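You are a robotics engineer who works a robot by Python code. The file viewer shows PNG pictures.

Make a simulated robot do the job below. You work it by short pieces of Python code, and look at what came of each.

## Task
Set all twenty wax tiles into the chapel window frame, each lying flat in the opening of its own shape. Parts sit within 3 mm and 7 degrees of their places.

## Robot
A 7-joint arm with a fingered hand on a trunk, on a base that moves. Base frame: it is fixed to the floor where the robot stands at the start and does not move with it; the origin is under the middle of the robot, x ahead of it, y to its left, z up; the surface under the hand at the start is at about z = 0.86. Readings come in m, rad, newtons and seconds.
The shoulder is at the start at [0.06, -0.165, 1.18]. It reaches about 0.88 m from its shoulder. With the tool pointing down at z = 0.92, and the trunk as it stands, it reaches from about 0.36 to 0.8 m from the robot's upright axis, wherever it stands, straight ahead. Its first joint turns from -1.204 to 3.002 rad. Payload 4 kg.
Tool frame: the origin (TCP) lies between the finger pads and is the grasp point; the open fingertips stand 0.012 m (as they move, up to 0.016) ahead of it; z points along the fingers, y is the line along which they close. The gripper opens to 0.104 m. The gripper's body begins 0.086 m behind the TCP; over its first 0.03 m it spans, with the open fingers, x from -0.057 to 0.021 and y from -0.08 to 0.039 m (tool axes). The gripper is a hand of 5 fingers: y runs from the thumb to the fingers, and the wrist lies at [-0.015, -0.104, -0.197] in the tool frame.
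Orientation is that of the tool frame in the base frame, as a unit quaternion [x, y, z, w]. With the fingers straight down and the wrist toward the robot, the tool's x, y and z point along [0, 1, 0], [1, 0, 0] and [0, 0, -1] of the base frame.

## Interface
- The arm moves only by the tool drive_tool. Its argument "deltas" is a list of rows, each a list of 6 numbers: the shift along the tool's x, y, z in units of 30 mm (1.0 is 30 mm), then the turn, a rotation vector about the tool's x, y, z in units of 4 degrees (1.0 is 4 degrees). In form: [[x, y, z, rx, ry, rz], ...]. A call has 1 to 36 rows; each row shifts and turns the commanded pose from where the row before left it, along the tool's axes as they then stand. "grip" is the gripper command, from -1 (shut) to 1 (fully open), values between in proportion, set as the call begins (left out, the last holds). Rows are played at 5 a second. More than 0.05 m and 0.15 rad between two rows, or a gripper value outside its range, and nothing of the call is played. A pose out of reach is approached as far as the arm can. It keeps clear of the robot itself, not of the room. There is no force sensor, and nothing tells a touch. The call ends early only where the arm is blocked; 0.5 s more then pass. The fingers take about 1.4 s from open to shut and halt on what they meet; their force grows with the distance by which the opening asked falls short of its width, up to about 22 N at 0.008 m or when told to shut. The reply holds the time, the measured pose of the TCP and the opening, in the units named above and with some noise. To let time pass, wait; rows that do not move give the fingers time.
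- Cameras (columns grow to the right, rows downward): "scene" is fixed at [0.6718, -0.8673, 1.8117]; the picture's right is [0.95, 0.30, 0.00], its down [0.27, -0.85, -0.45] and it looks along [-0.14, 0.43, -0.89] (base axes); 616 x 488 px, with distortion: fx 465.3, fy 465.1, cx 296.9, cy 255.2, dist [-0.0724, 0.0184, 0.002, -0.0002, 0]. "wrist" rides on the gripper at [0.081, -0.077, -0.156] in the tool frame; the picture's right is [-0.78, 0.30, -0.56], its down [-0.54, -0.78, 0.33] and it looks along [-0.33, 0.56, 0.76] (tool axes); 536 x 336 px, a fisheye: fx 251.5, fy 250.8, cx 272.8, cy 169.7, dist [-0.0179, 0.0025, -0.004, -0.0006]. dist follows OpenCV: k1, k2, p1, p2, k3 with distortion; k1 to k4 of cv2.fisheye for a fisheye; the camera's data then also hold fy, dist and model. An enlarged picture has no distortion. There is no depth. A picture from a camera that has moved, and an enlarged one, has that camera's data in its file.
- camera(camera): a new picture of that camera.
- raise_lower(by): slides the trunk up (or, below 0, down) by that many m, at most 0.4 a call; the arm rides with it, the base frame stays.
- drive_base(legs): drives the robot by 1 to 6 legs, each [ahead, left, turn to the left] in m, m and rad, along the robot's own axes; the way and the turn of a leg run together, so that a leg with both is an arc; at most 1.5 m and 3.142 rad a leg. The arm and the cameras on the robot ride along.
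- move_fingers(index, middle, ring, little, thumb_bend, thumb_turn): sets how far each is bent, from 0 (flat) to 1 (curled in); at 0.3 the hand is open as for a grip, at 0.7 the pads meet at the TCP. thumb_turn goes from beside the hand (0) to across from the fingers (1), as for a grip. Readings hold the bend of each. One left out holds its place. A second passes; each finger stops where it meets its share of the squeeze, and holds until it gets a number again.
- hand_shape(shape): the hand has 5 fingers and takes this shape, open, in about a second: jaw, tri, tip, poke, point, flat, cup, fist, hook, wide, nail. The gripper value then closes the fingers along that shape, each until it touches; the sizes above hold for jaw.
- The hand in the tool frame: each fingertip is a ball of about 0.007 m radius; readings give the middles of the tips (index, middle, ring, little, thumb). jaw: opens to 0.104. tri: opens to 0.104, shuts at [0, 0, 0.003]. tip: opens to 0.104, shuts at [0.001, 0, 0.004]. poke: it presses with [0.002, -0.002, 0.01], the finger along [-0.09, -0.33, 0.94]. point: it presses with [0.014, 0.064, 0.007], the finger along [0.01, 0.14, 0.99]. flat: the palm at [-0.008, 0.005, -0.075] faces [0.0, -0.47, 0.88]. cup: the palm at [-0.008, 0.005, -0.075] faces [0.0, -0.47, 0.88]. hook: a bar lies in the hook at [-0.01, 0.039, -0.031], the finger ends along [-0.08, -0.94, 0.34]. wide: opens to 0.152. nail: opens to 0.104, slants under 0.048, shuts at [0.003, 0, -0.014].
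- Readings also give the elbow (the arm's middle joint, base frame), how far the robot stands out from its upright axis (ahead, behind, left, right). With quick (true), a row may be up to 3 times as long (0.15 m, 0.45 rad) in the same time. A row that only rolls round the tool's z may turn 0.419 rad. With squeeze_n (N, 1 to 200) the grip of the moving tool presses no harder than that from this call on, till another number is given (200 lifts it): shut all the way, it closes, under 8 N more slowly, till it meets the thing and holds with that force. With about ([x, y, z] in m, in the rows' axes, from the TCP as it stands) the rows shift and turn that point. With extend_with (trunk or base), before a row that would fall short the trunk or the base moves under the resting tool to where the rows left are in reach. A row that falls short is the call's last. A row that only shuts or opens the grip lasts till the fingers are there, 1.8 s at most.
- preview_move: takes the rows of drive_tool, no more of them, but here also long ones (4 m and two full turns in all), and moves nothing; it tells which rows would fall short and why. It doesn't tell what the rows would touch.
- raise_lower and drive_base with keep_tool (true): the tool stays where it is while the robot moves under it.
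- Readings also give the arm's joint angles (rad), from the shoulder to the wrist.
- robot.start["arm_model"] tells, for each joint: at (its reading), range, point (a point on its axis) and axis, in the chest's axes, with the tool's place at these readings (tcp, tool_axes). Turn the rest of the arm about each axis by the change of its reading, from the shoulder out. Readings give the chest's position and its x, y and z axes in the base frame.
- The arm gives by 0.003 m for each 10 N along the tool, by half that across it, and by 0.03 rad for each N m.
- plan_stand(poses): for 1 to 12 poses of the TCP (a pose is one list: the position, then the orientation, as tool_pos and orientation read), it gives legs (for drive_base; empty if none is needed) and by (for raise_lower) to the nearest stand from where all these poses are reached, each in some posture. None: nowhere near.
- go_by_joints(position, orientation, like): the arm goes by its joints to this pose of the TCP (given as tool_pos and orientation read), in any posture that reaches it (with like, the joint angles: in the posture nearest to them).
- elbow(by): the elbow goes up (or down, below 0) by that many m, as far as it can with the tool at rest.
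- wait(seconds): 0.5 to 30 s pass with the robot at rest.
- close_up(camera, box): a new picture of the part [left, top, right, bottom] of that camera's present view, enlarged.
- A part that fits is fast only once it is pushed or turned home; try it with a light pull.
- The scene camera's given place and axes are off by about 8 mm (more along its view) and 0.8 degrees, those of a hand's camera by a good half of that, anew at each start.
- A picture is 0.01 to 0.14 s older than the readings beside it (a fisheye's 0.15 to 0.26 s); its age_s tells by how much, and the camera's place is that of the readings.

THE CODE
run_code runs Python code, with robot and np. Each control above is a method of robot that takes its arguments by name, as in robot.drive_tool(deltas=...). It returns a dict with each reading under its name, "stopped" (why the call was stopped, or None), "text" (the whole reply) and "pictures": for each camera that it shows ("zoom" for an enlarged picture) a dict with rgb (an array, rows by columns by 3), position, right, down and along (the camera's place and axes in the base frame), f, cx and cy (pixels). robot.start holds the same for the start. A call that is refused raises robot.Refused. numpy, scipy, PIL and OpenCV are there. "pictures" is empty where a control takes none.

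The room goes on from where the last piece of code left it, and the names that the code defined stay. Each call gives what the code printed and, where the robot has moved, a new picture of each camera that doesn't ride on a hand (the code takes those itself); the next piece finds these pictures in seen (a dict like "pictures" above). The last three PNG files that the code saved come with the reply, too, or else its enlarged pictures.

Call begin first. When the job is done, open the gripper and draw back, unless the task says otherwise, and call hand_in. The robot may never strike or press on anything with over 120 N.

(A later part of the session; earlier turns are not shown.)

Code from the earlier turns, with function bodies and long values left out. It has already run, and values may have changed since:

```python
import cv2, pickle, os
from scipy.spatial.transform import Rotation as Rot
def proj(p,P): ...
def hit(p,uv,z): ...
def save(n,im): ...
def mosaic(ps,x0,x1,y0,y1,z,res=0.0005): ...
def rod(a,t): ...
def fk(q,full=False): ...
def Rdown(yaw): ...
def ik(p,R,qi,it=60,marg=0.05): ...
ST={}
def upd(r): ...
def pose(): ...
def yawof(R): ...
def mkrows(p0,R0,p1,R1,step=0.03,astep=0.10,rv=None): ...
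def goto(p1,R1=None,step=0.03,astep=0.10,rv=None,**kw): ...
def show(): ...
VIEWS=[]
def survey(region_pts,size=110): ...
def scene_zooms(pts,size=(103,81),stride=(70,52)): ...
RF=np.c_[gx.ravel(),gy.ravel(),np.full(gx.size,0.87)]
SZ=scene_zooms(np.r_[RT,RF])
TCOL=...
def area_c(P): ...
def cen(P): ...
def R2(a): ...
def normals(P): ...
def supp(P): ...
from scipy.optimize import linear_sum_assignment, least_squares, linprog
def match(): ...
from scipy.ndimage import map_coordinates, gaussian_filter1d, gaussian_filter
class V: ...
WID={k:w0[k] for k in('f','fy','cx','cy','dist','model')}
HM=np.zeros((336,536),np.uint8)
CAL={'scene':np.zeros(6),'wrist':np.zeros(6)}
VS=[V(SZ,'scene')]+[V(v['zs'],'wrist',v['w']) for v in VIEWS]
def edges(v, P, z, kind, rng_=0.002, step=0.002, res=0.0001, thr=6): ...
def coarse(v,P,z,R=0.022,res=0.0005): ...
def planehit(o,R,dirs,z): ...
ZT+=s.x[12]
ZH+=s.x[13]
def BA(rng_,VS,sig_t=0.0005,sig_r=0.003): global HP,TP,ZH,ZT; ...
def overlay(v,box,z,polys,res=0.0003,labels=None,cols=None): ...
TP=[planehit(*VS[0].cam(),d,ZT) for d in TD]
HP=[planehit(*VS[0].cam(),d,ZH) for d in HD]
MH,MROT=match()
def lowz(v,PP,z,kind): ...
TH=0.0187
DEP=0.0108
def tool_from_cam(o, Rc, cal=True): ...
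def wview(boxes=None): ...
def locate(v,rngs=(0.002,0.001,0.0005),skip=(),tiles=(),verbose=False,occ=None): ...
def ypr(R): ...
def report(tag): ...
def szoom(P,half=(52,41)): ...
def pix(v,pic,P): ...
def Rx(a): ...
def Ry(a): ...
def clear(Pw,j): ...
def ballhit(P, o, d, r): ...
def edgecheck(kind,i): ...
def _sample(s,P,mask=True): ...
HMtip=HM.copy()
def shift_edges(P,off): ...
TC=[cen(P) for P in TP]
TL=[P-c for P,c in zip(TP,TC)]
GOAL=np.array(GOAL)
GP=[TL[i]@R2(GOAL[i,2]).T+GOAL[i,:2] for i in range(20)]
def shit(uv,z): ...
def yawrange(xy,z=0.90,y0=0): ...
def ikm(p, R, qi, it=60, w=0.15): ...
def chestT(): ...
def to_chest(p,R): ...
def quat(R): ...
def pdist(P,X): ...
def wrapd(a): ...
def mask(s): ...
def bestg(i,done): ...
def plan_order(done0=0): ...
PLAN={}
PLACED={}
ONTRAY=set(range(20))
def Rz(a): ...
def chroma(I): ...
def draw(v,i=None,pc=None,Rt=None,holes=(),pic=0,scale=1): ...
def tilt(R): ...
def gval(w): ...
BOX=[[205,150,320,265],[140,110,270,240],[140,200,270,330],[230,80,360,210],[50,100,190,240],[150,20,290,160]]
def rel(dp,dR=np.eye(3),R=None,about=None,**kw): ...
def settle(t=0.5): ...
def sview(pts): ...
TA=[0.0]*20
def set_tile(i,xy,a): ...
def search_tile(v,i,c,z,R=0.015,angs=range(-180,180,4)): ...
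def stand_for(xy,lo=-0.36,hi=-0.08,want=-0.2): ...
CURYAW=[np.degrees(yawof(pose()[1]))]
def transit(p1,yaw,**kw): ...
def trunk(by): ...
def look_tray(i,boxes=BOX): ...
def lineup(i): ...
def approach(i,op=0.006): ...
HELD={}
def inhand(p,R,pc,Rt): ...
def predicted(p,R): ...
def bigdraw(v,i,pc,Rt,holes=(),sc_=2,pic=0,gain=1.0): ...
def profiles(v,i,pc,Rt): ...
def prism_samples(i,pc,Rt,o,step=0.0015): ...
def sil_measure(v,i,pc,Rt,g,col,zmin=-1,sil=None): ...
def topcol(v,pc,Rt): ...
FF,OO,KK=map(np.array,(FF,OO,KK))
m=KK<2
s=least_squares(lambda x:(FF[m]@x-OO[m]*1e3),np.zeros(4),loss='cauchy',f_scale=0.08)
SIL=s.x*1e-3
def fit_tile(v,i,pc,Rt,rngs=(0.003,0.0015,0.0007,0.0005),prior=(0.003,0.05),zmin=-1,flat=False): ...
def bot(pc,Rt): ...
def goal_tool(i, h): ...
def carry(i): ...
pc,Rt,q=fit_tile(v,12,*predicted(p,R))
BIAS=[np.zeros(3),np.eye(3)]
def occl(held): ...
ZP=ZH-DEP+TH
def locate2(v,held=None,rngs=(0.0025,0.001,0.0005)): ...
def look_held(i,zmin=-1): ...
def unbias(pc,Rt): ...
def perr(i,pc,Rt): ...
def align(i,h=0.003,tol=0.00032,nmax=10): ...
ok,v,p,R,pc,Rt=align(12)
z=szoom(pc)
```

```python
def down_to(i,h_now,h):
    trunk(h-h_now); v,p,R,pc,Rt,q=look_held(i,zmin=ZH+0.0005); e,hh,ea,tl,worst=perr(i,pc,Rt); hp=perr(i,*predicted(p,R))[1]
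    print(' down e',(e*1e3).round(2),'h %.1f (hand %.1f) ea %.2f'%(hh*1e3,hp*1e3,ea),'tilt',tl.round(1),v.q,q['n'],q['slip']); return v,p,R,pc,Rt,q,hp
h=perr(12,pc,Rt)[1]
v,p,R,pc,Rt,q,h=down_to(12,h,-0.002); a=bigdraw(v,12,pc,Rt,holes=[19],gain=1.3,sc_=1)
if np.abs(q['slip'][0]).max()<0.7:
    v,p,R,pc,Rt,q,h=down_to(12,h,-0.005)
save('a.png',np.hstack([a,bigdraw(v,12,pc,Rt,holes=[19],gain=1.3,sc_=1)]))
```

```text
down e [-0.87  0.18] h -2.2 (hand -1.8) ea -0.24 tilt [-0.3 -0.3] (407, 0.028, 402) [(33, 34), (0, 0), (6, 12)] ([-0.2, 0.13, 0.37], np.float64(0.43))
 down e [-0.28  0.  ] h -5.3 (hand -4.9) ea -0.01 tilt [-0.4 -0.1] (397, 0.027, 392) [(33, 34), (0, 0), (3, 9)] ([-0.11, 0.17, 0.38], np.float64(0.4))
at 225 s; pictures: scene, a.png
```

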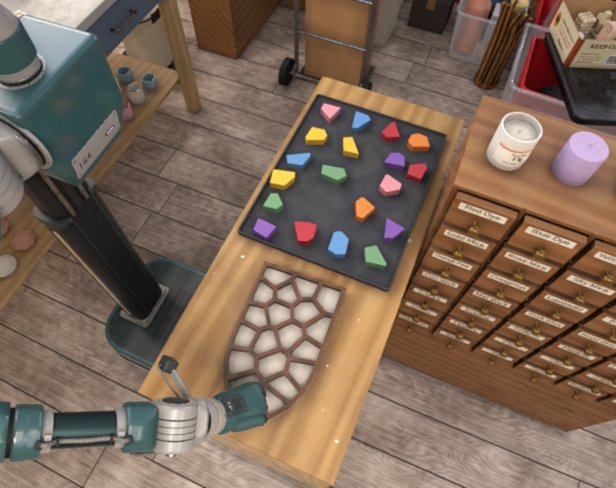

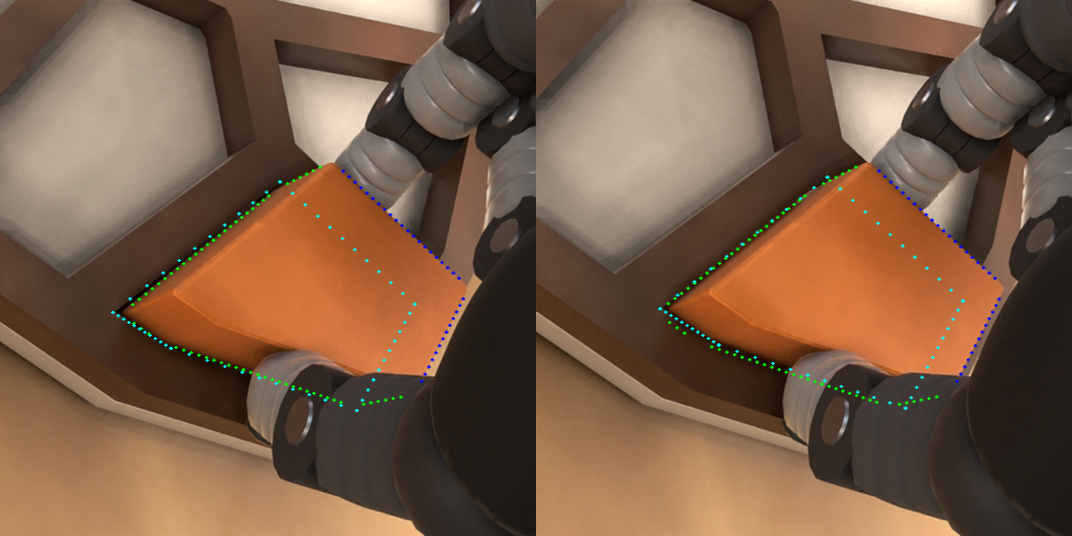

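```python
def top_measure(vv,i,P0,z=None):
    # planar fit of the top outline in one or more views; z free if several views
    z=ZP if z is None else z; x=np.r_[GOAL[i],z,0,0] if P0 is None else P0
    def poly(x): return TL[i]@R2(x[2]).T+x[:2]
    for g in (0.002,0.001,0.0005):
        M=[]
        for v in vv:
            e,d,o,fc=edges(v,poly(x),x[3],'T',g,step=0.0015); M.append((v.cam(),e,d))
        def f(y):
            P=poly(y); N,L=normals(P); out=[]
            for cm,e,d in M:
                W=planehit(*cm,d,y[3]); W=planehit(*cm,d,y[3]+(W-y[:2])@y[4:6]); out.append(((W-P[e])*N[e]).sum(1)/max(0.0001,g/6))
            return np.r_[np.concatenate(out),(y[3]-z)/(0.005 if len(vv)>1 else 0.00002),y[4:6]/(0.1 if len(vv)>1 else 0.0002)]
        s=least_squares(f,x,loss='cauchy',x_scale=[1e-3,1e-3,.02,1e-3,.02,.02]); x=s.x
    r=s.fun[:-3]*0.1
    return x,(len(r),int((np.abs(r)<0.25).sum()),round(float(np.median(np.abs(r))),3))
def release(i,extra=0.005):
    upd(robot.drive_tool(deltas=[[0]*6],grip=gval(PLAN[i]['w']+extra))); settle(0.8); w=ST['grip_width']
    trunk(0.028)
    v=wview(BOX); v.hm=HMtip; p,R=locate2(v,(i,np.r_[GOAL[i,:2],ZP],Rz(GOAL[i,2])))
    x,q=top_measure([v],i,None); print(' released w',w,'dxy',((x[:2]-GOAL[i,:2])*1e3).round(2),'da %.2f'%np.degrees(x[2]-GOAL[i,2]),q,v.q)
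    PLACED[i]=TL[i]@R2(x[2]).T+x[:2]
    return v,x,q
v,x,q=release(12); save('a.png',bigdraw(v,12,np.r_[x[:2],ZP],Rz(x[2]),holes=[19],gain=1.3))
p,R=pose(); transit([p[0],p[1],0.98],CURYAW[0]); transit([0.53,-0.55,0.98],20); settle()
vs=V([szoom(np.r_[GOAL[12,:2],ZP])],'scene'); save('b.png',vs.pics[0]['rgb'])
x,q=top_measure([v,vs],12,None); print(x-np.r_[GOAL[12],ZP,0,0],q)
```

```text
released w 0.0357 dxy [-0.39  0.36] da 0.59 (62, 55, 0.08) (461, 0.027, 452)
[-0.0006  0.0003  0.002   0.0002  0.014   0.0075] (104, 103, 0.019)
at 233 s; pictures: scene, a.png, b.png
```

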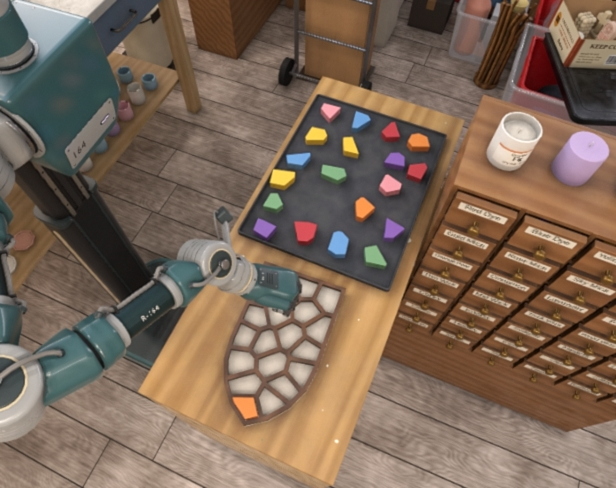

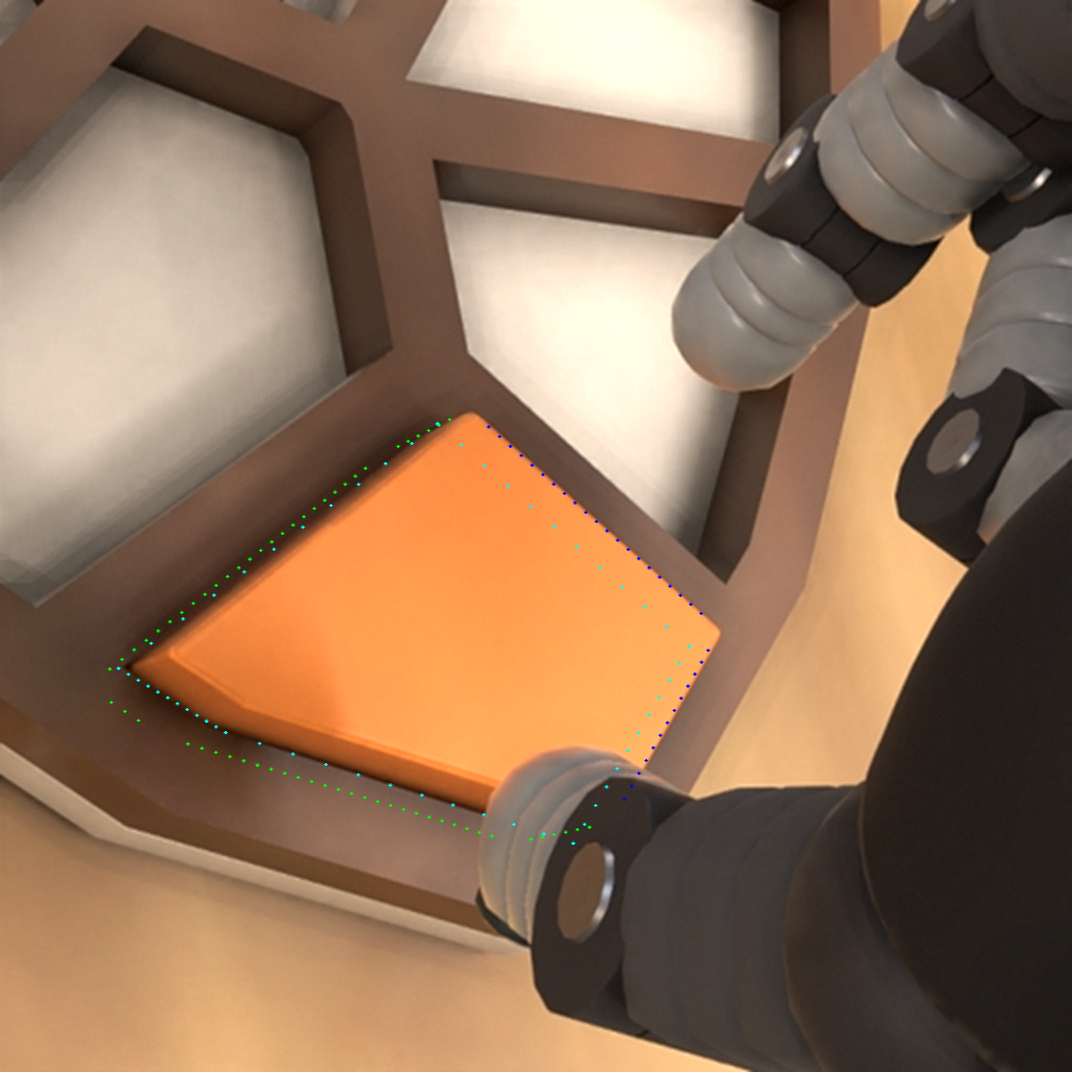

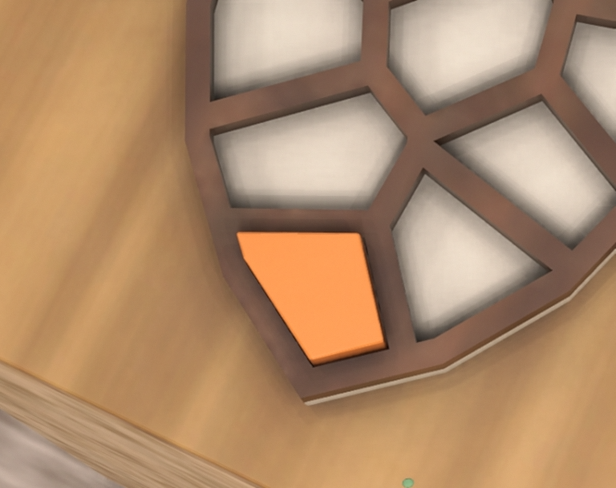

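```python
YOFF=0.0015
def recheck(i):
    settle(); v,p,R=look_tray(i,[[150,150,300,300],[60,110,190,240],[140,60,290,210],[230,80,360,210]]); v.hm=np.zeros_like(HM)
    try:
        pc,Rt,q=fit_tile(v,i,np.r_[TC[i],ZT],Rz(TA[i]),flat=True); n=q['n'][0][0]+q['n'][1][0]
    except Exception as e: n=0; pc=np.zeros(3)
    return n>25 and np.linalg.norm(pc[:2]-TC[i])<0.003
def pick(i,gd=0.004,op=0.006):
    g=PLAN[i]; p,R=pose()
    if p[2]<0.97: transit([p[0],p[1],0.98],CURYAW[0])
    stand_for(TC[i]); yaw=g['yp']+np.degrees(TA[i]); c=TC[i]+R2(TA[i])@g['c']-YOFF*np.array([np.cos(np.radians(yaw)),np.sin(np.radians(yaw))])
    transit([c[0],c[1],0.98],yaw,grip=gval(g['w']+2*op)); transit([c[0],c[1],ZT+0.023],yaw); settle()
    v,p,R,pc,Rt=lineup(i)
    trunk(ZT-gd+0.0037-p[2]); v,p,R=look_tray(i)
    pf,Rf,q=fit_tile(v,i,np.r_[TC[i],ZT],Rz(TA[i]),flat=True); pc,Rt,q=fit_tile(v,i,pf,Rf,rngs=(0.001,0.0005))
    assert np.linalg.norm(pf[:2]-TC[i])<0.002,'tile moved before closing'
    BIAS[0]=Rt.T@(pc-pf); BIAS[1]=Rf.T@Rt; inhand(p,R,pc,Rt)
    print(' at grasp: tcp z-ZT %.1f'%((p[2]-ZT)*1e3),'bias',(BIAS[0]*1e3).round(2),tilt(BIAS[1]).round(2),q['n'],'inhand',(HELD['p']*1e3).round(1))
    upd(robot.drive_tool(deltas=[[0]*6],grip=-1,squeeze_n=5)); settle(1.0); ONTRAY.discard(i)
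    v,p,R=look_tray(i); pc,Rt,q=fit_tile(v,i,*predicted(p,R),rngs=(0.004,0.002,0.001,0.0005)); inhand(p,R,pc,Rt); pu,Ru=unbias(pc,Rt)
    print(' closed w %.4f (plan %.4f)'%(ST['grip_width'],g['w']),'dz %.2f'%((pu[2]-ZT)*1e3),tilt(Ru@Rz(-TA[i])).round(2),q['n'],'inhand',(HELD['p']*1e3).round(1))
    trunk(0.03); v,p,R=look_tray(i); pc,Rt,q=fit_tile(v,i,*predicted(p,R)); inhand(p,R,pc,Rt); pu,Ru=unbias(pc,Rt)
    print(' lifted',tilt(Ru@Rz(-TA[i])).round(2),q['n'],'inhand',(HELD['p']*1e3).round(1))
    IM['pick']=bigdraw(v,i,pc,Rt,sc_=1,gain=1.2); save('a.png',IM['pick'])
    assert ST['grip_width']>g['w']-0.009 and q['n'][0][0]+q['n'][1][0]>35 and np.abs(tilt(Ru)[1:]).max()<6,'grasp doubtful'
IM={}
def insert(i,depth=0.005,extra=0.005,tol=0.00032):
    ok,v,p,R,pc,Rt=align(i,tol=tol,nmax=14); assert ok,'not aligned'
    h=perr(i,pc,Rt)[1]
    for hh in ([-0.002,-depth] if depth>0.003 else [-depth]):
        v,p,R,pc,Rt,q,h=down_to(i,h,hh); IM['ins']=bigdraw(v,i,pc,Rt,holes=[MH[i]],gain=1.3,sc_=1); save('a.png',np.hstack([IM['pick'],IM['ins']]))
        assert np.abs(q['slip'][0][:2]).max()<0.9 and q['slip'][0][2]>-0.8 and q['slip'][1]<2.5,'tile shifted on the way in'
    v,x,q=release(i,extra); IM['rel']=bigdraw(v,i,np.r_[x[:2],ZP],Rz(x[2]),holes=[MH[i]],gain=1.2,sc_=1); save('a.png',np.hstack([IM['pick'],IM['ins'],IM['rel']]))
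    assert np.linalg.norm(x[:2]-GOAL[i,:2])<0.0012 and q[1]>0.6*q[0],'seat doubtful'
def job(i,**kw):
    print('== tile',i,TCOL[i]); pick(i); carry(i); insert(i,**kw)
job(18)
```

```text
== tile 18 green
 approach err [-0.33  1.5  -3.51] [ 0.33  0.33 -0.44] (181, 0.052, 170) [(58, 59), (36, 36), (0, 12)] w 0.0467
 approach err [-0.37  0.05 -0.  ] [0.08 0.17 0.08] (179, 0.05, 168) [(58, 59), (36, 36), (0, 12)] w 0.0467
 at grasp: tcp z-ZT 0.0 bias [ 0.14 -0.43 -0.48] [ 0.53 -1.24 -2.18] [(54, 59), (34, 36), (5, 12)] inhand [-0.   3.4  0.5]
 closed w 0.0327 (plan 0.0377) dz 0.22 [-0.14 -0.42  0.41] [(49, 59), (30, 36), (3, 12)] inhand [-0.3  3.8  0.1]
 lifted [ 0.04 -0.94 -0.23] [(45, 59), (31, 36), (3, 12)] inhand [-0.4  3.7  0.2]
 align e [-1.89 -2.09] h 19.6 ea -0.51 tilt [ 0.  -0.3] worst 3.06 (98, 0.022, 97) [(50, 59), (18, 36), (3, 12)] ([-0.29, -0.01, -0.02], np.float64(1.14))
 align e [-0.79  0.85] h 3.1 ea 0.23 tilt [ 0.5 -0.3] worst 1.27 (63, 0.019, 63) [(50, 59), (24, 36), (3, 12)] ([0.09, 0.07, -0.01], np.float64(0.66))
 align e [ 0.18 -0.66] h 3.2 ea 0.31 tilt [ 0.7 -0.6] worst 0.87 (72, 0.017, 72) [(50, 59), (27, 36), (4, 12)] ([-0.03, 0.1, 0.08], np.float64(0.46))
 align e [ 0.12 -0.22] h 2.2 ea -0.23 tilt [ 0.1 -0.3] worst 0.37 (70, 0.018, 70) [(51, 59), (26, 36), (4, 12)] ([-0.01, -0.0, -0.01], np.float64(0.07))
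 align e [0.29 0.36] h 3.5 ea -0.20 tilt [ 0.1 -0.3] worst 0.54 (70, 0.022, 70) [(50, 59), (26, 36), (4, 12)] ([-0.0, -0.01, 0.01], np.float64(0.05))
 align e [-0.66 -0.24] h 2.4 ea 2.03 tilt [-0.2  0.1] worst 1.60 (59, 0.022, 59) [(48, 59), (27, 36), (4, 12)] ([0.53, 0.13, 0.11], np.float64(1.81))
 align e [0.06 0.62] h 2.5 ea -0.74 tilt [0.1 0.3] worst 1.02 (52, 0.019, 52) [(50, 59), (27, 36), (4, 12)] ([-0.24, 0.07, 0.11], np.float64(0.91))
 align e [-0.35 -0.32] h 4.6 ea -2.44 tilt [-0.5  0. ] worst 1.64 (61, 0.089, 43) [(50, 59), (27, 36), (4, 12)] ([-0.49, -0.03, -0.27], np.float64(1.66))
 align e [ 0.11 -0.05] h 2.1 ea 2.12 tilt [-0.4  1.2] worst 1.37 (75, 0.019, 74) [(47, 59), (20, 36), (3, 12)] ([0.49, -0.3, 0.06], np.float64(2.2))
 align e [0.46 0.26] h 2.9 ea -0.04 tilt [ 0.6 -0.7] worst 0.55 (68, 0.025, 68) [(50, 59), (21, 36), (3, 12)] ([-0.11, 0.25, 0.15], np.float64(1.12))
 align e [-0.19 -0.25] h 3.0 ea 0.02 tilt [ 0.  -0.5] worst 0.32 (65, 0.019, 65) [(49, 59), (26, 36), (4, 12)] ([0.01, 0.02, 0.01], np.float64(0.14))
 align e [0.09 0.05] h 3.1 ea 0.03 tilt [ 0.1 -0.7] worst 0.11 (66, 0.017, 66) [(50, 59), (28, 36), (3, 12)] ([0.01, 0.02, -0.01], np.float64(0.17))
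 down e [0.97 0.84] h -2.6 (hand -1.9) ea 0.55 tilt [ 0.4 -1.7] (66, 0.02, 66) [(46, 59), (0, 0), (6, 11)] ([-0.54, 0.74, 0.62], np.float64(1.17))
 down e [1.05 0.22] h -5.2 (hand -4.9) ea -0.64 tilt [-0.1 -2. ] (69, 0.021, 69) [(51, 59), (0, 0), (5, 9)] ([-0.71, 0.43, 0.26], np.float64(1.48))
 released w 0.0422 dxy [-0.71 -0.36] da 0.86 (59, 55, 0.013) (124, 0.028, 120)
at 273 s; pictures: scene, a.png
```

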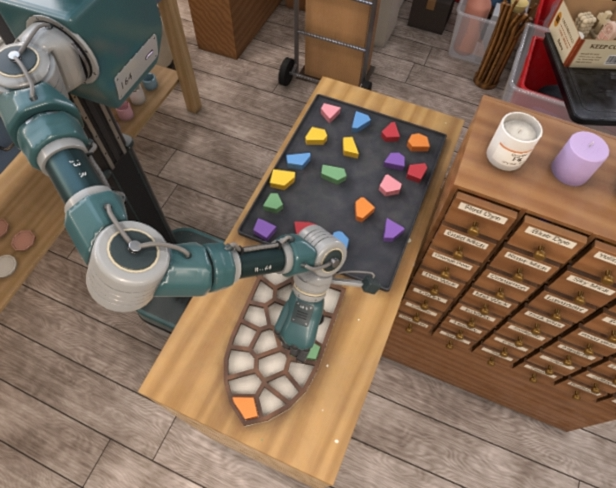

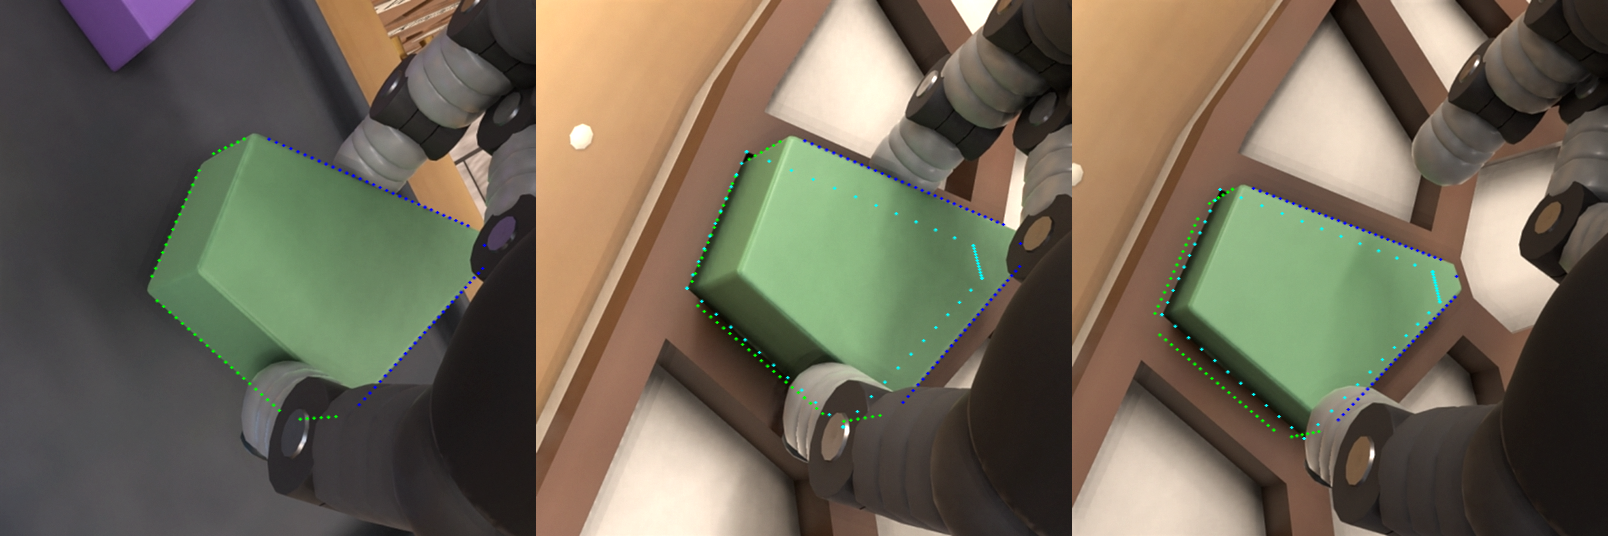

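```python
Opx=[(71,28),(716,57),(684,690),(655,848),(582,990),(472,1101),(341,1178),(203,1086),(105,955),(47,800),(38,640)]
class _S: pass
v0=V(SZ,'scene'); g_=CAL['scene'].copy(); CAL['scene']=np.zeros(6)
d=v0.dirs(np.array([(0.44+u*3e-4,-0.44-w*3e-4,0.868) for u,w in Opx])[::-1]); CAL['scene']=g_
OP=planehit(*v0.cam(),d,ZH)
def edgesO(v,P,g,step=0.003,res=0.0001,thr=6):
    N,L=normals(P); o,_=v.cam(); ei=[];pts=[]
    for k in range(len(P)):
        n=max(1,int((L[k]-0.006)/step))
        for t in (0.003+(np.arange(n)+.5)/n*(L[k]-0.006))/L[k]: ei.append(k); pts.append(P[k]+t*(P[(k+1)%len(P)]-P[k]))
    ei=np.array(ei);pts=np.array(pts); n=N[ei]; tt=np.c_[-n[:,1],n[:,0]]; s=np.arange(-g-0.001,g+0.001+1e-9,res)
    Q=pts[:,None,None]+s[None,:,None,None]*n[:,None,None]+np.array([-.0006,0,.0006])[None,None,:,None]*tt[:,None,None]
    I=v.sample(np.concatenate([Q,np.full(Q.shape[:-1]+(1,),ZH)],-1)).mean(2)
    ok=~np.isnan(I).any((1,2)); G=gaussian_filter1d(np.nan_to_num(I).mean(-1),3,axis=1,order=1)*10
    face=((o[:2]-pts)*n).sum(1)/(o[2]-ZH); ok&=(face<-0.01)|(face>0.12); G=G*np.where(face<0,1.,-1.)[:,None]
    j=G[:,10:-10].argmax(1)+10; ar=np.arange(len(j)); gg=G[ar,j]; ok&=(gg>thr)&(j>10)&(j<len(s)-11)
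    den=G[ar,j-1]-2*gg+G[ar,j+1]; off=s[j]+res*np.clip(0.5*(G[ar,j-1]-G[ar,j+1])/np.where(den==0,-1,den),-1,1)
    return ei[ok],v.dirs(np.c_[pts+off[:,None]*n,np.full(len(pts),ZH)])[ok],off[ok],face[ok]
for g in (0.002,0.0012,0.0007):
    E=[];W=[]
    for v_ in VS:
        e,d,o,fc=edgesO(v_,OP,g); w=planehit(*v_.cam(),d,ZH); m=(np.linalg.norm(w-v_.cam()[0][:2],axis=1)<0.3); E+=list(e[m]);W+=list(w[m])
    E=np.array(E);W=np.array(W)
    def f(x):
        P=OP+x.reshape(-1,2)*1e-3; N,L=normals(P); return np.r_[((W-P[E])*N[E]).sum(1)/(g/6),x/2]
    s=least_squares(f,np.zeros(OP.size),loss='cauchy'); OP=OP+s.x.reshape(-1,2)*1e-3; r=s.fun[:len(E)]*g/6*1e3
print([(int((E==k).sum()),round(np.median(np.abs(r[E==k])),3)) for k in range(len(OP))])
w=robot.camera(camera='wrist')['pictures']['wrist']; im=w['rgb'].copy()
HMtip=np.zeros_like(HM); cv2.fillPoly(HMtip,[np.array([(268,186),(283,160),(312,135),(345,112),(536,100),(536,336),(340,336),(335,275),(300,275),(262,268),(246,248),(250,222),(300,222),(300,200),(278,202)])],1)
cs,_=cv2.findContours(HMtip,cv2.RETR_EXTERNAL,cv2.CHAIN_APPROX_SIMPLE); cv2.drawContours(im,cs,-1,(0,255,0),1)
for b in BOX: cv2.rectangle(im,tuple(b[:2]),tuple(b[2:]),(255,0,0),1)
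save('a.png',cv2.resize(im,None,fx=2,fy=2)); save('b.png',overlay(VS[0],(0.44,0.67,-0.80,-0.43),ZH,[OP],0.0004))
```

```text
[(74, np.float64(0.043)), (87, np.float64(0.081)), (67, np.float64(0.046)), (59, np.float64(0.027)), (51, np.float64(0.048)), (52, np.float64(0.032)), (65, np.float64(0.045)), (57, np.float64(0.019)), (639, np.float64(0.032)), (408, np.float64(0.053)), (159, np.float64(0.035))]
at 273 s; pictures: a.png, b.png
```

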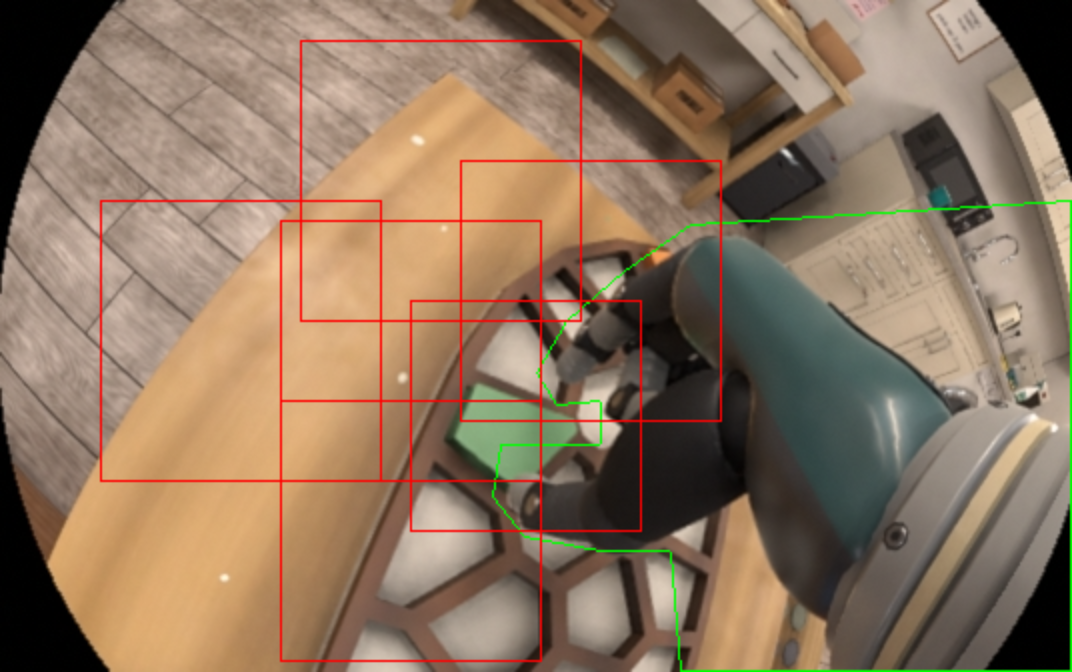

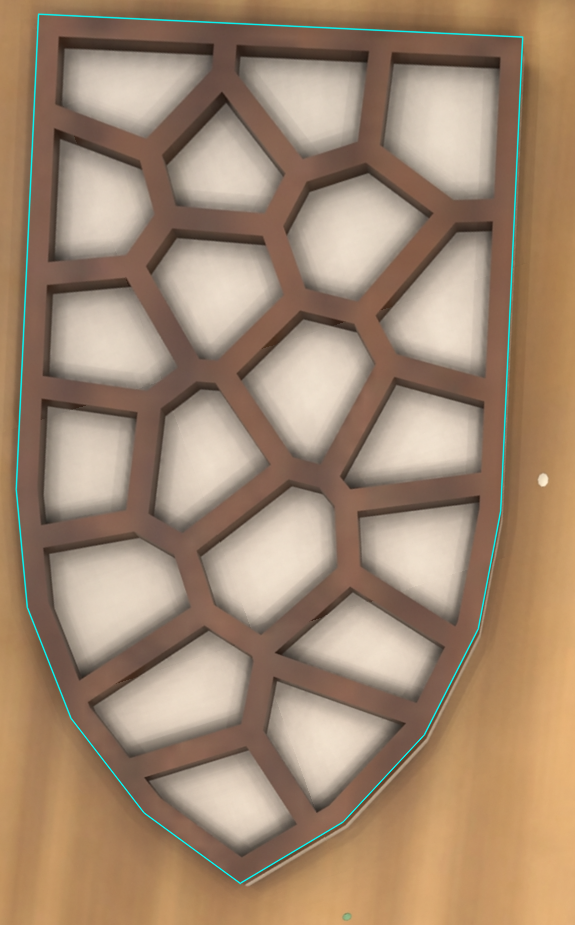

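```python
BOX=[[205,150,320,265],[140,110,270,240],[140,206,270,336],[230,80,360,210],[50,100,190,240],[150,20,290,160],[240,226,350,336],[60,196,190,336]]
def locate2(v,held=None,rngs=(0.0025,0.001,0.0005)):
    oc=occl(held); filled={MH[k] for k in PLACED}
    for g in rngs:
        D=[];A=[];Nn=[];Z=[];Wt=[]
        items=[('H',HP[j],ZH,1.0) for j in range(20) if j not in filled]+[('T',PLACED[k],ZP,0.5) for k in PLACED]+[('O',OP,ZH,0.7)]+[('T',TP[k],ZT,0.3) for k in ONTRAY]
        for kind,P,z,wt in items:
            c=np.r_[cen(P),z]
            if kind!='O' and (v.dirs(c)[2]<0.65 or np.linalg.norm(c-v.cam()[0])>0.34): continue
            e,d,o,fc=edgesO(v,P,g) if kind=='O' else edges(v,P,z,kind,g,step=0.003); N,L=normals(P)
            if len(e)==0: continue
            m=~oc(v,d,z); e=e[m];d=d[m]
            D+=list(d);A+=list(P[e]);Nn+=list(N[e]);Z+=[z]*len(e);Wt+=[wt]*len(e)
        D,A,Nn,Z,Wt=map(np.array,(D,A,Nn,Z,Wt))
        f=lambda x:np.r_[((planehit(*v.cam(None,x),D,Z)-A)*Nn).sum(1)*Wt/max(0.0001,g/6),x[:3]/0.001,x[3:]/0.001]
        s=least_squares(f,v.d,loss='cauchy',x_scale=[1e-3]*3+[5e-3]*3); v.d=s.x
    r=s.fun[:-6]*0.1/Wt; v.q=(len(r),round(float(np.median(np.abs(r))),3),int((np.abs(r)<0.15).sum()))
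    return tool_from_cam(*v.cam())
ECAL={}
def edge_ids(i,X,K):
    P=TL[i]; N,L=normals(P); k=np.argmax(((X[:,None,:2]-P)*N).sum(-1),1); kv=np.linalg.norm(X[:,None,:2]-P,axis=-1).argmin(1)
    t=np.linalg.norm(X[:,:2]-P[k],axis=1)/L[k]-0.5
    return np.where(K==2,200+kv,K*100+k),np.where(K==2,-X[:,2]/TH-0.5,t)
def fit_tile(v,i,pc,Rt,rngs=(0.003,0.0015,0.0007,0.0005),prior=(0.003,0.001,0.02,0.05),zmin=-1,flat=False,calibrate=False):
    o,Rc=v.cam(); p0,R0=pc.copy(),Rt.copy(); col=topcol(v,pc,Rt)
    ps=np.array([prior[0],prior[0],prior[1],prior[2],prior[2],prior[3]])
    if flat: ps=np.array([0.01,0.01,1e-6,1e-5,1e-5,0.2])
    for g in rngs:
        X,K,npl,off,F,ok=sil_measure(v,i,pc,Rt,g,col,zmin); ids,t=edge_ids(i,X,K)
        cal=np.array([ECAL.get((i,k),(0,0))[0]+ECAL.get((i,k),(0,0))[1]*tt for k,tt in zip(ids,t)])
        Xk,nk,Kk,ik_,tk,ck=X[ok],npl[ok],K[ok],ids[ok],t[ok],cal[ok]
        cnt=np.array([(ik_==k).sum() for k in ik_]); sig=np.where(Kk==2,2.5,1)*np.hypot(0.00006,0.00004*np.sqrt(cnt))
        for it in range(8):
            A=Xk@Rt.T; r=((pc+A-o)*nk).sum(1)-ck; J=np.c_[nk,np.cross(A,nk)]
            sc_=max(0.00015,g/2*0.7**it); w=1/(1+(r/sc_)**2)**2/sig**2
            e=np.r_[pc-p0,Rot.from_matrix(Rt@R0.T).as_rotvec()]
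            dx=-np.linalg.solve(J.T@(J*w[:,None])+np.diag(1/ps**2),J.T@(w*r)+e/ps**2)
            pc=pc+dx[:3]; Rt=Rot.from_rotvec(dx[3:]).as_matrix()@Rt
    r=((pc+Xk@Rt.T-o)*nk).sum(1)-ck
    if calibrate:
        for k in set(ik_):
            m=(ik_==k)&(np.abs(r-np.median(r[ik_==k]))<0.0002)
            if m.sum()>=3:
                A=np.c_[np.ones(m.sum()),tk[m]]; ECAL[i,k]=np.linalg.solve(A.T@A+np.diag([0,0.05]),A.T@(r+ck)[m])
    r=r*1e3
    return pc,Rt,dict(n=[(int((np.abs(r[Kk==k])<0.2).sum()),int((K==k).sum())) for k in range(3)],med=round(float(np.median(np.abs(r))),3))
BIAS=[np.zeros(3),np.eye(3)]
def look_held(i,zmin=-1):
    v=wview(BOX); v.hm=HMtip; p,R=tool_from_cam(*v.cam())
    p,R=locate2(v,(i,)+predicted(p,R)); pp,RR=predicted(p,R)
    pc,Rt,q=fit_tile(v,i,pp,RR,rngs=(0.002,0.001,0.0005),zmin=zmin,prior=(0.0005,0.0002,0.005,0.01)); q['slip']=(R.T@(pc-pp)*1e3).round(2).tolist(),round(float(np.degrees(Rot.from_matrix(Rt@RR.T).magnitude())),2),q['med']
    return v,p,R,pc,Rt,q
def inhand0(*a):
    inhand(*a)
def align(i,h=0.003,tol=0.00032,nmax=10):
    for it in range(nmax):
        v,p,R,pc,Rt,q=look_held(i); e,hh,ea,tl,worst=perr(i,pc,Rt)
        if q['med']>0.06 or np.abs(q['slip'][0]).max()>0.4 or q['slip'][1]>0.8: inhand(p,R,pc,Rt)
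        print(' align e',(e*1e3).round(2),'h %.1f ea %.2f'%(hh*1e3,ea),'tilt',tl.round(1),'worst %.2f'%(worst*1e3),v.q,q['n'],q['slip'])
        assert v.q[2]>40 and q['n'][0][0]+q['n'][1][0]>30,'poor view'
        if (worst<tol+(0.0001 if it>7 else 0) and abs(hh-h)<0.0015 and np.abs(tl).max()<1.0): inhand(p,R,pc,Rt); return True,v,p,R,pc,Rt
        if it==nmax-1: return False,v,p,R,pc,Rt
        dR=Rz(GOAL[i,2])@Rt.T
        if np.abs(tl).max()<0.7: dR=Rz(np.radians(ea)) if abs(ea)>0.25 else np.eye(3)
        b=bot(pc,Rt); dz=h-hh
        if np.linalg.norm(e)<0.001 and abs(dz)<0.001: dz=0.0007*(1 if dz>0 else -1)
        dp=np.r_[e*(1 if np.linalg.norm(e)>0.001 else 0.7),dz]-(dR-np.eye(3))@(b-p)
        rel(dp,dR,R); settle()
def pick(i,gd=0.004,op=0.006):
    g=PLAN[i]; p,R=pose()
    if p[2]<0.97: transit([p[0],p[1],0.98],CURYAW[0])
    stand_for(TC[i]); yaw=g['yp']+np.degrees(TA[i]); c=TC[i]+R2(TA[i])@g['c']-YOFF*np.array([np.cos(np.radians(yaw)),np.sin(np.radians(yaw))])
    transit([c[0],c[1],0.98],yaw,grip=gval(g['w']+2*op)); transit([c[0],c[1],ZT+0.023],yaw); settle()
    v,p,R,pc,Rt=lineup(i)
    trunk(ZT-gd+0.0037-p[2]); grab(i)
def grab(i):
    g=PLAN[i]; v,p,R=look_tray(i)
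    pc,Rt,q=fit_tile(v,i,np.r_[TC[i],ZT],Rz(TA[i]),flat=True,calibrate=True)
    assert np.linalg.norm(pc[:2]-TC[i])<0.002,'tile moved before closing'
    inhand(p,R,pc,Rt); print(' at grasp: tcp z-ZT %.1f'%((p[2]-ZT)*1e3),q,'inhand',(HELD['p']*1e3).round(1))
    upd(robot.drive_tool(deltas=[[0]*6],grip=-1,squeeze_n=5)); settle(1.0); ONTRAY.discard(i)
    v,p,R=look_tray(i); pc,Rt,q=fit_tile(v,i,*predicted(p,R),rngs=(0.004,0.002,0.001,0.0005),prior=(0.003,0.0004,0.01,0.1)); inhand(p,R,pc,Rt)
    print(' closed w %.4f (plan %.4f)'%(ST['grip_width'],g['w']),'dz %.2f'%((pc[2]-ZT)*1e3),tilt(Rt@Rz(-TA[i])).round(2),q,'inhand',(HELD['p']*1e3).round(1))
    trunk(0.03); v,p,R=look_tray(i); pc,Rt,q=fit_tile(v,i,*predicted(p,R),prior=(0.001,0.0004,0.015,0.03)); inhand(p,R,pc,Rt)
    print(' lifted',tilt(Rt@Rz(-TA[i])).round(2),q,'inhand',(HELD['p']*1e3).round(1))
    IM['pick']=bigdraw(v,i,pc,Rt,sc_=1,gain=1.2); save('a.png',IM['pick'])
    assert ST['grip_width']>g['w']-0.009 and q['n'][0][0]+q['n'][1][0]>35 and np.abs(tilt(Rt)[1:]).max()<6,'grasp doubtful'
job(5)
```

```text
== tile 5 yellow
 approach err [ 1.01 -0.18 -5.15] [ 0.02 -0.12  0.03] (246, 0.046, 219) [(57, 59), (37, 39), (5, 12)] w 0.0422
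 approach err [-0.52  0.03 -0.23] [-0.01 -0.08  0.02] (258, 0.046, 228) [(58, 59), (36, 39), (4, 12)] w 0.0422
 at grasp: tcp z-ZT -0.3 {'n': [(53, 59), (33, 39), (9, 12)], 'med': 0.02} inhand [ 0.5  2.9 -0.3]
 closed w 0.0269 (plan 0.0304) dz 0.17 [ 0.64 -0.    0.08] {'n': [(44, 59), (30, 39), (6, 12)], 'med': 0.02} inhand [ 0.3  1.6 -0.7]
 lifted [0.61 0.03 0.18] {'n': [(45, 59), (30, 39), (6, 12)], 'med': 0.013} inhand [ 0.4  1.5 -0.8]
 align e [-3.5  -1.52] h 18.0 ea -0.82 tilt [ 0.2 -0.2] worst 4.21 (256, 0.035, 235) [(37, 59), (30, 39), (6, 12)] ([-0.24, -0.03, 0.2], 0.88, 0.037)
 align e [-0.51  0.39] h 3.1 ea 1.32 tilt [ 0.2 -0.1] worst 1.20 (215, 0.037, 188) [(41, 59), (29, 39), (6, 12)] ([0.46, 0.08, 0.04], 1.66, 0.018)
 align e [ 0.2  -0.02] h 2.1 ea 0.48 tilt [ 0.3 -0.1] worst 0.41 (213, 0.032, 185) [(42, 59), (29, 39), (6, 12)] ([0.0, 0.01, 0.04], 0.19, 0.016)
 align e [0.47 0.27] h 3.3 ea -0.50 tilt [ 0.4 -0.2] worst 0.75 (219, 0.034, 191) [(41, 59), (30, 39), (6, 12)] ([-0.12, -0.06, 0.11], 0.36, 0.032)
 align e [ 0.03 -0.77] h 2.5 ea 0.03 tilt [ 0.5 -0.2] worst 0.79 (214, 0.034, 188) [(40, 59), (30, 39), (6, 12)] ([-0.12, -0.06, 0.09], 0.33, 0.04)
 align e [0.19 0.82] h 3.5 ea -0.51 tilt [ 0.5 -0.3] worst 1.15 (213, 0.032, 186) [(40, 59), (30, 39), (6, 12)] ([-0.26, 0.01, 0.15], 0.87, 0.033)
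 align e [1.13 0.59] h 2.5 ea -0.82 tilt [ 0.5 -0.5] worst 1.62 (217, 0.035, 190) [(42, 59), (29, 39), (6, 12)] ([-0.14, 0.67, 0.08], 0.81, 0.052)
 align e [-0.17 -0.35] h 3.4 ea -0.02 tilt [ 0.4 -0.4] worst 0.40 (217, 0.037, 192) [(41, 59), (30, 39), (6, 12)] ([-0.02, 0.01, -0.01], 0.12, 0.043)
 align e [0.01 0.08] h 2.4 ea -0.10 tilt [ 0.4 -0.4] worst 0.14 (212, 0.034, 188) [(41, 59), (30, 39), (6, 12)] ([-0.04, 0.06, 0.07], 0.16, 0.041)
 down e [5.7  2.08] h -2.6 (hand -2.6) ea -1.08 tilt [0.6 2.1] (98, 0.082, 71) [(43, 59), (0, 0), (6, 11)] ([0.03, 0.04, 0.02], 0.09, 0.022)
 down e [-0.25  0.06] h -4.8 (hand -4.7) ea -0.10 tilt [ 0.4 -0.4] (192, 0.035, 167) [(42, 59), (0, 0), (3, 10)] ([0.19, -0.52, 0.06], 0.05, 0.025)
 released w 0.0373 dxy [ 1.75 -0.83] da 0.21 (50, 48, 0.006) (305, 0.035, 285)
Traceback (most recent call last):
  File "code42", line 89, in <module>
    job(5)
    ~~~^^^
  File "code40", line 37, in job
    print('== tile',i,TCOL[i]); pick(i); carry(i); insert(i,**kw)
                                                   ~~~~~~^^^^^^^^
  File "code40", line 35, in insert
    assert np.linalg.norm(x[:2]-GOAL[i,:2])<0.0012 and q[1]>0.6*q[0],'seat doubtful'
           ^^^^^^^^^^^^^^^^^^^^^^^^^^^^^^^^^^^^^^^^^^^^^^^^^^^^^^^^^
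AssertionError: seat doubtful
at 317 s; pictures: scene, a.png
```

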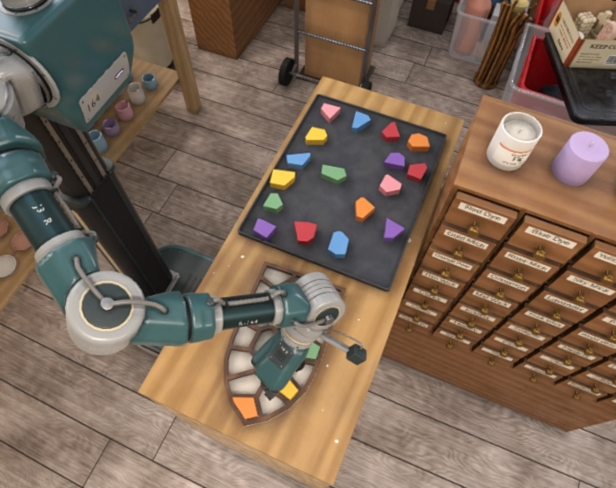

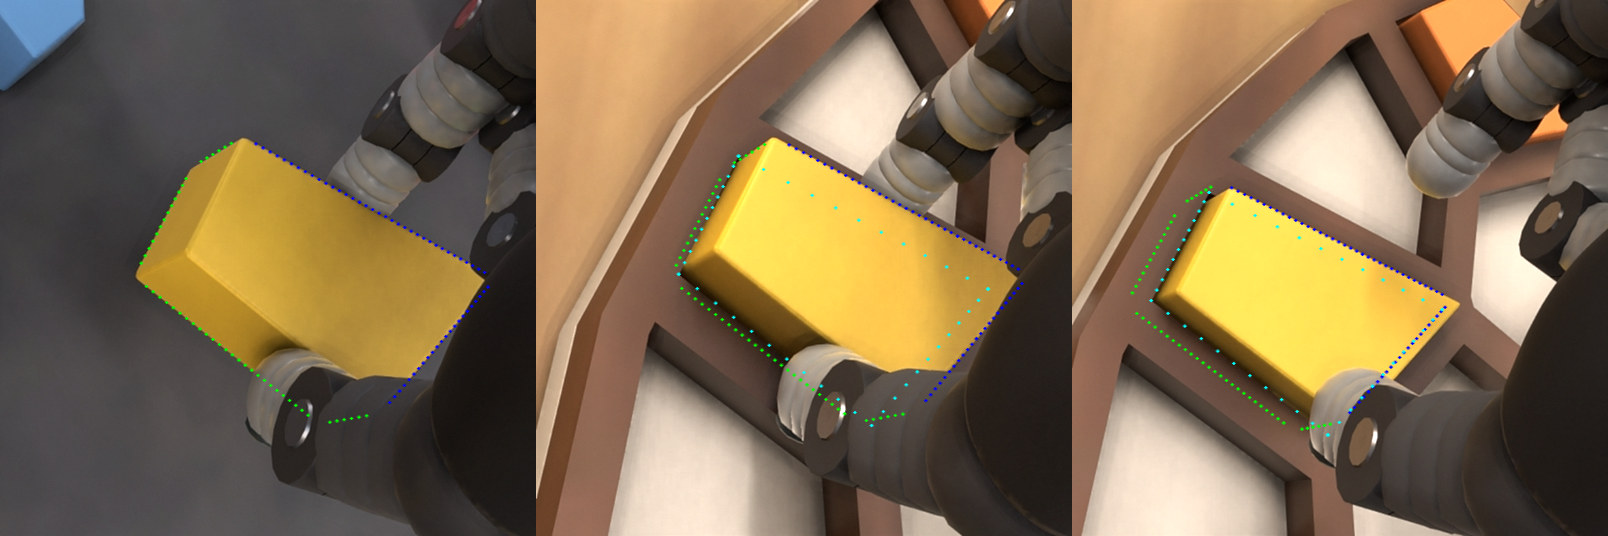

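```python
_loc=locate2
def locate2(v,held=None):
    best=None; rng=np.random.default_rng(0)
    for k in range(7):
        v.d=np.zeros(6) if k<2 else np.r_[rng.normal(0,0.0015,3),0,0,0]
        try: out=_loc(v,held,(0.0025,0.001,0.0005) if k!=1 else (0.004,0.003,0.002,0.001,0.0005))
        except Exception as e: continue
        good=np.linalg.norm(v.d[:3])<0.005 and np.linalg.norm(v.d[3:])<0.008
        sc_=v.q[2]*(1 if good else 0.5)
        if best is None or sc_>best[0]: best=(sc_,v.d.copy(),v.q)
        if good and v.q[2]>0.8*v.q[0] and v.q[1]<0.06 and v.q[2]>80: break
    v.d,v.q=best[1],best[2]; return tool_from_cam(*v.cam())
WV={}
def release(i,extra=0.005):
    upd(robot.drive_tool(deltas=[[0]*6],grip=gval(PLAN[i]['w']+extra))); settle(0.8); w=ST['grip_width']
    trunk(0.03); return after(i)
def after(i):
    p,R=pose(); transit([p[0],p[1],0.98],CURYAW[0]); settle(); PLACED.pop(i,None)
    v=wview([[165,170,265,270]]+BOX[1:]); v.hm=HMtip; p,R=locate2(v,(i,np.r_[GOAL[i,:2],ZP],Rz(GOAL[i,2])))
    x,q=top_measure([v],i,None); print(' released: dxy',((x[:2]-GOAL[i,:2])*1e3).round(2),'da %.2f'%np.degrees(x[2]-GOAL[i,2]),q,v.q)
    PLACED[i]=TL[i]@R2(x[2]).T+x[:2]; WV[i]=v
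    return v,x,q
def scene_check(tiles=None,img='b.png'):
    vs=V(scene_zooms(RF),'scene'); _loc(vs,None,(0.001,0.0005)); print(' scene shift',(vs.d[:3]*1e3).round(2),np.degrees(vs.d[3:]).round(3),vs.q); vs.d=np.zeros(6)
    for i in (PLACED if tiles is None else tiles):
        x,q=top_measure([vs],i,None); s=' T%d scene dxy %s da %.1f %s'%(i,((x[:2]-GOAL[i,:2])*1e3).round(2),np.degrees(x[2]-GOAL[i,2]),q)
        if i in WV:
            y,q=top_measure([vs,WV[i]],i,None); s+=' | stereo dz %.2f tilt %s %s'%((y[3]-ZP)*1e3,np.degrees(y[4:]).round(1),q)
        print(s)
    save(img,overlay(vs,(0.44,0.67,-0.80,-0.43),ZP,[GP[k] for k in PLACED],0.0004)); return vs
v,x,q=after(5); save('a.png',bigdraw(v,5,np.r_[x[:2],ZP],Rz(x[2]),holes=[16],sc_=1))
transit([0.58,-0.30,0.99],20); settle(); vs=scene_check()
```

```text
released: dxy [-0.5  -0.03] da 0.23 (79, 79, 0.043) (453, 0.037, 418)
 scene shift [-0.49  0.06 -0.09] [-0.    -0.033 -0.026] (94, 0.036, 92)
 T12 scene dxy [-0.64  0.44] da 0.3 (42, 42, 0.014)
 T18 scene dxy [-0.49 -0.05] da 0.7 (83, 83, 0.085)
 T5 scene dxy [-0.24  0.19] da 0.2 (101, 101, 0.029) | stereo dz 0.71 tilt [0.2 0.9] (179, 179, 0.017)
at 324 s; pictures: scene, a.png, b.png
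```

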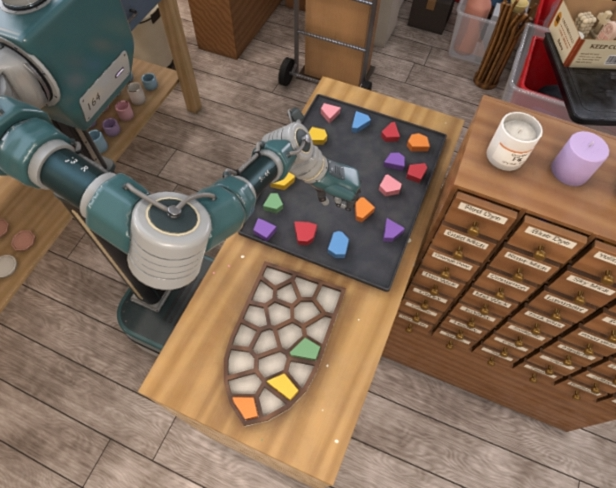

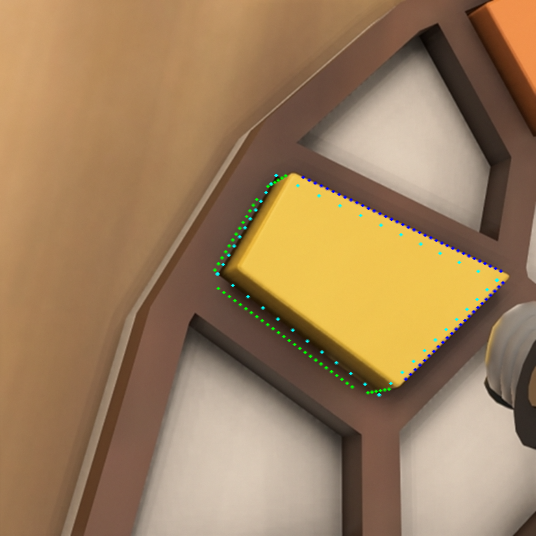

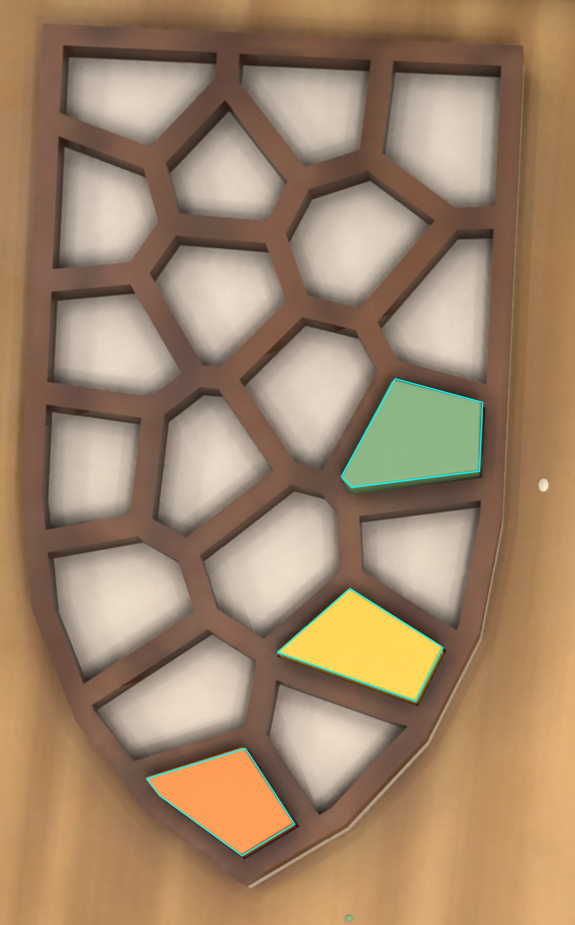

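```python
z=robot.close_up(camera='scene',box=[400,80,520,220])['pictures']['zoom']; save('b.png',z['rgb'])
ims=[]
for k in (1,2,3,4):
    w=VIEWS[k]['w']; v=VS[k+1]; im=cv2.resize(w['rgb'],None,fx=1.5,fy=1.5)
    for zz,c in ((1.0,(255,0,0)),(1.05,(0,255,0)),(1.1,(0,0,255)),(1.15,(255,255,0))):
        a,b=shit([[453,186],[483,97]],zz); P=np.linspace(np.r_[a,zz],np.r_[b,zz],30)
        for u in proj(WID,v.dirs(P)): cv2.circle(im,tuple(int(t*1.5) for t in u),1,c,-1)
    ims.append(im)
save('a.png',np.vstack([np.hstack(ims[:2]),np.hstack(ims[2:])]))
```

```text
at 324 s; pictures: b.png, a.png
```

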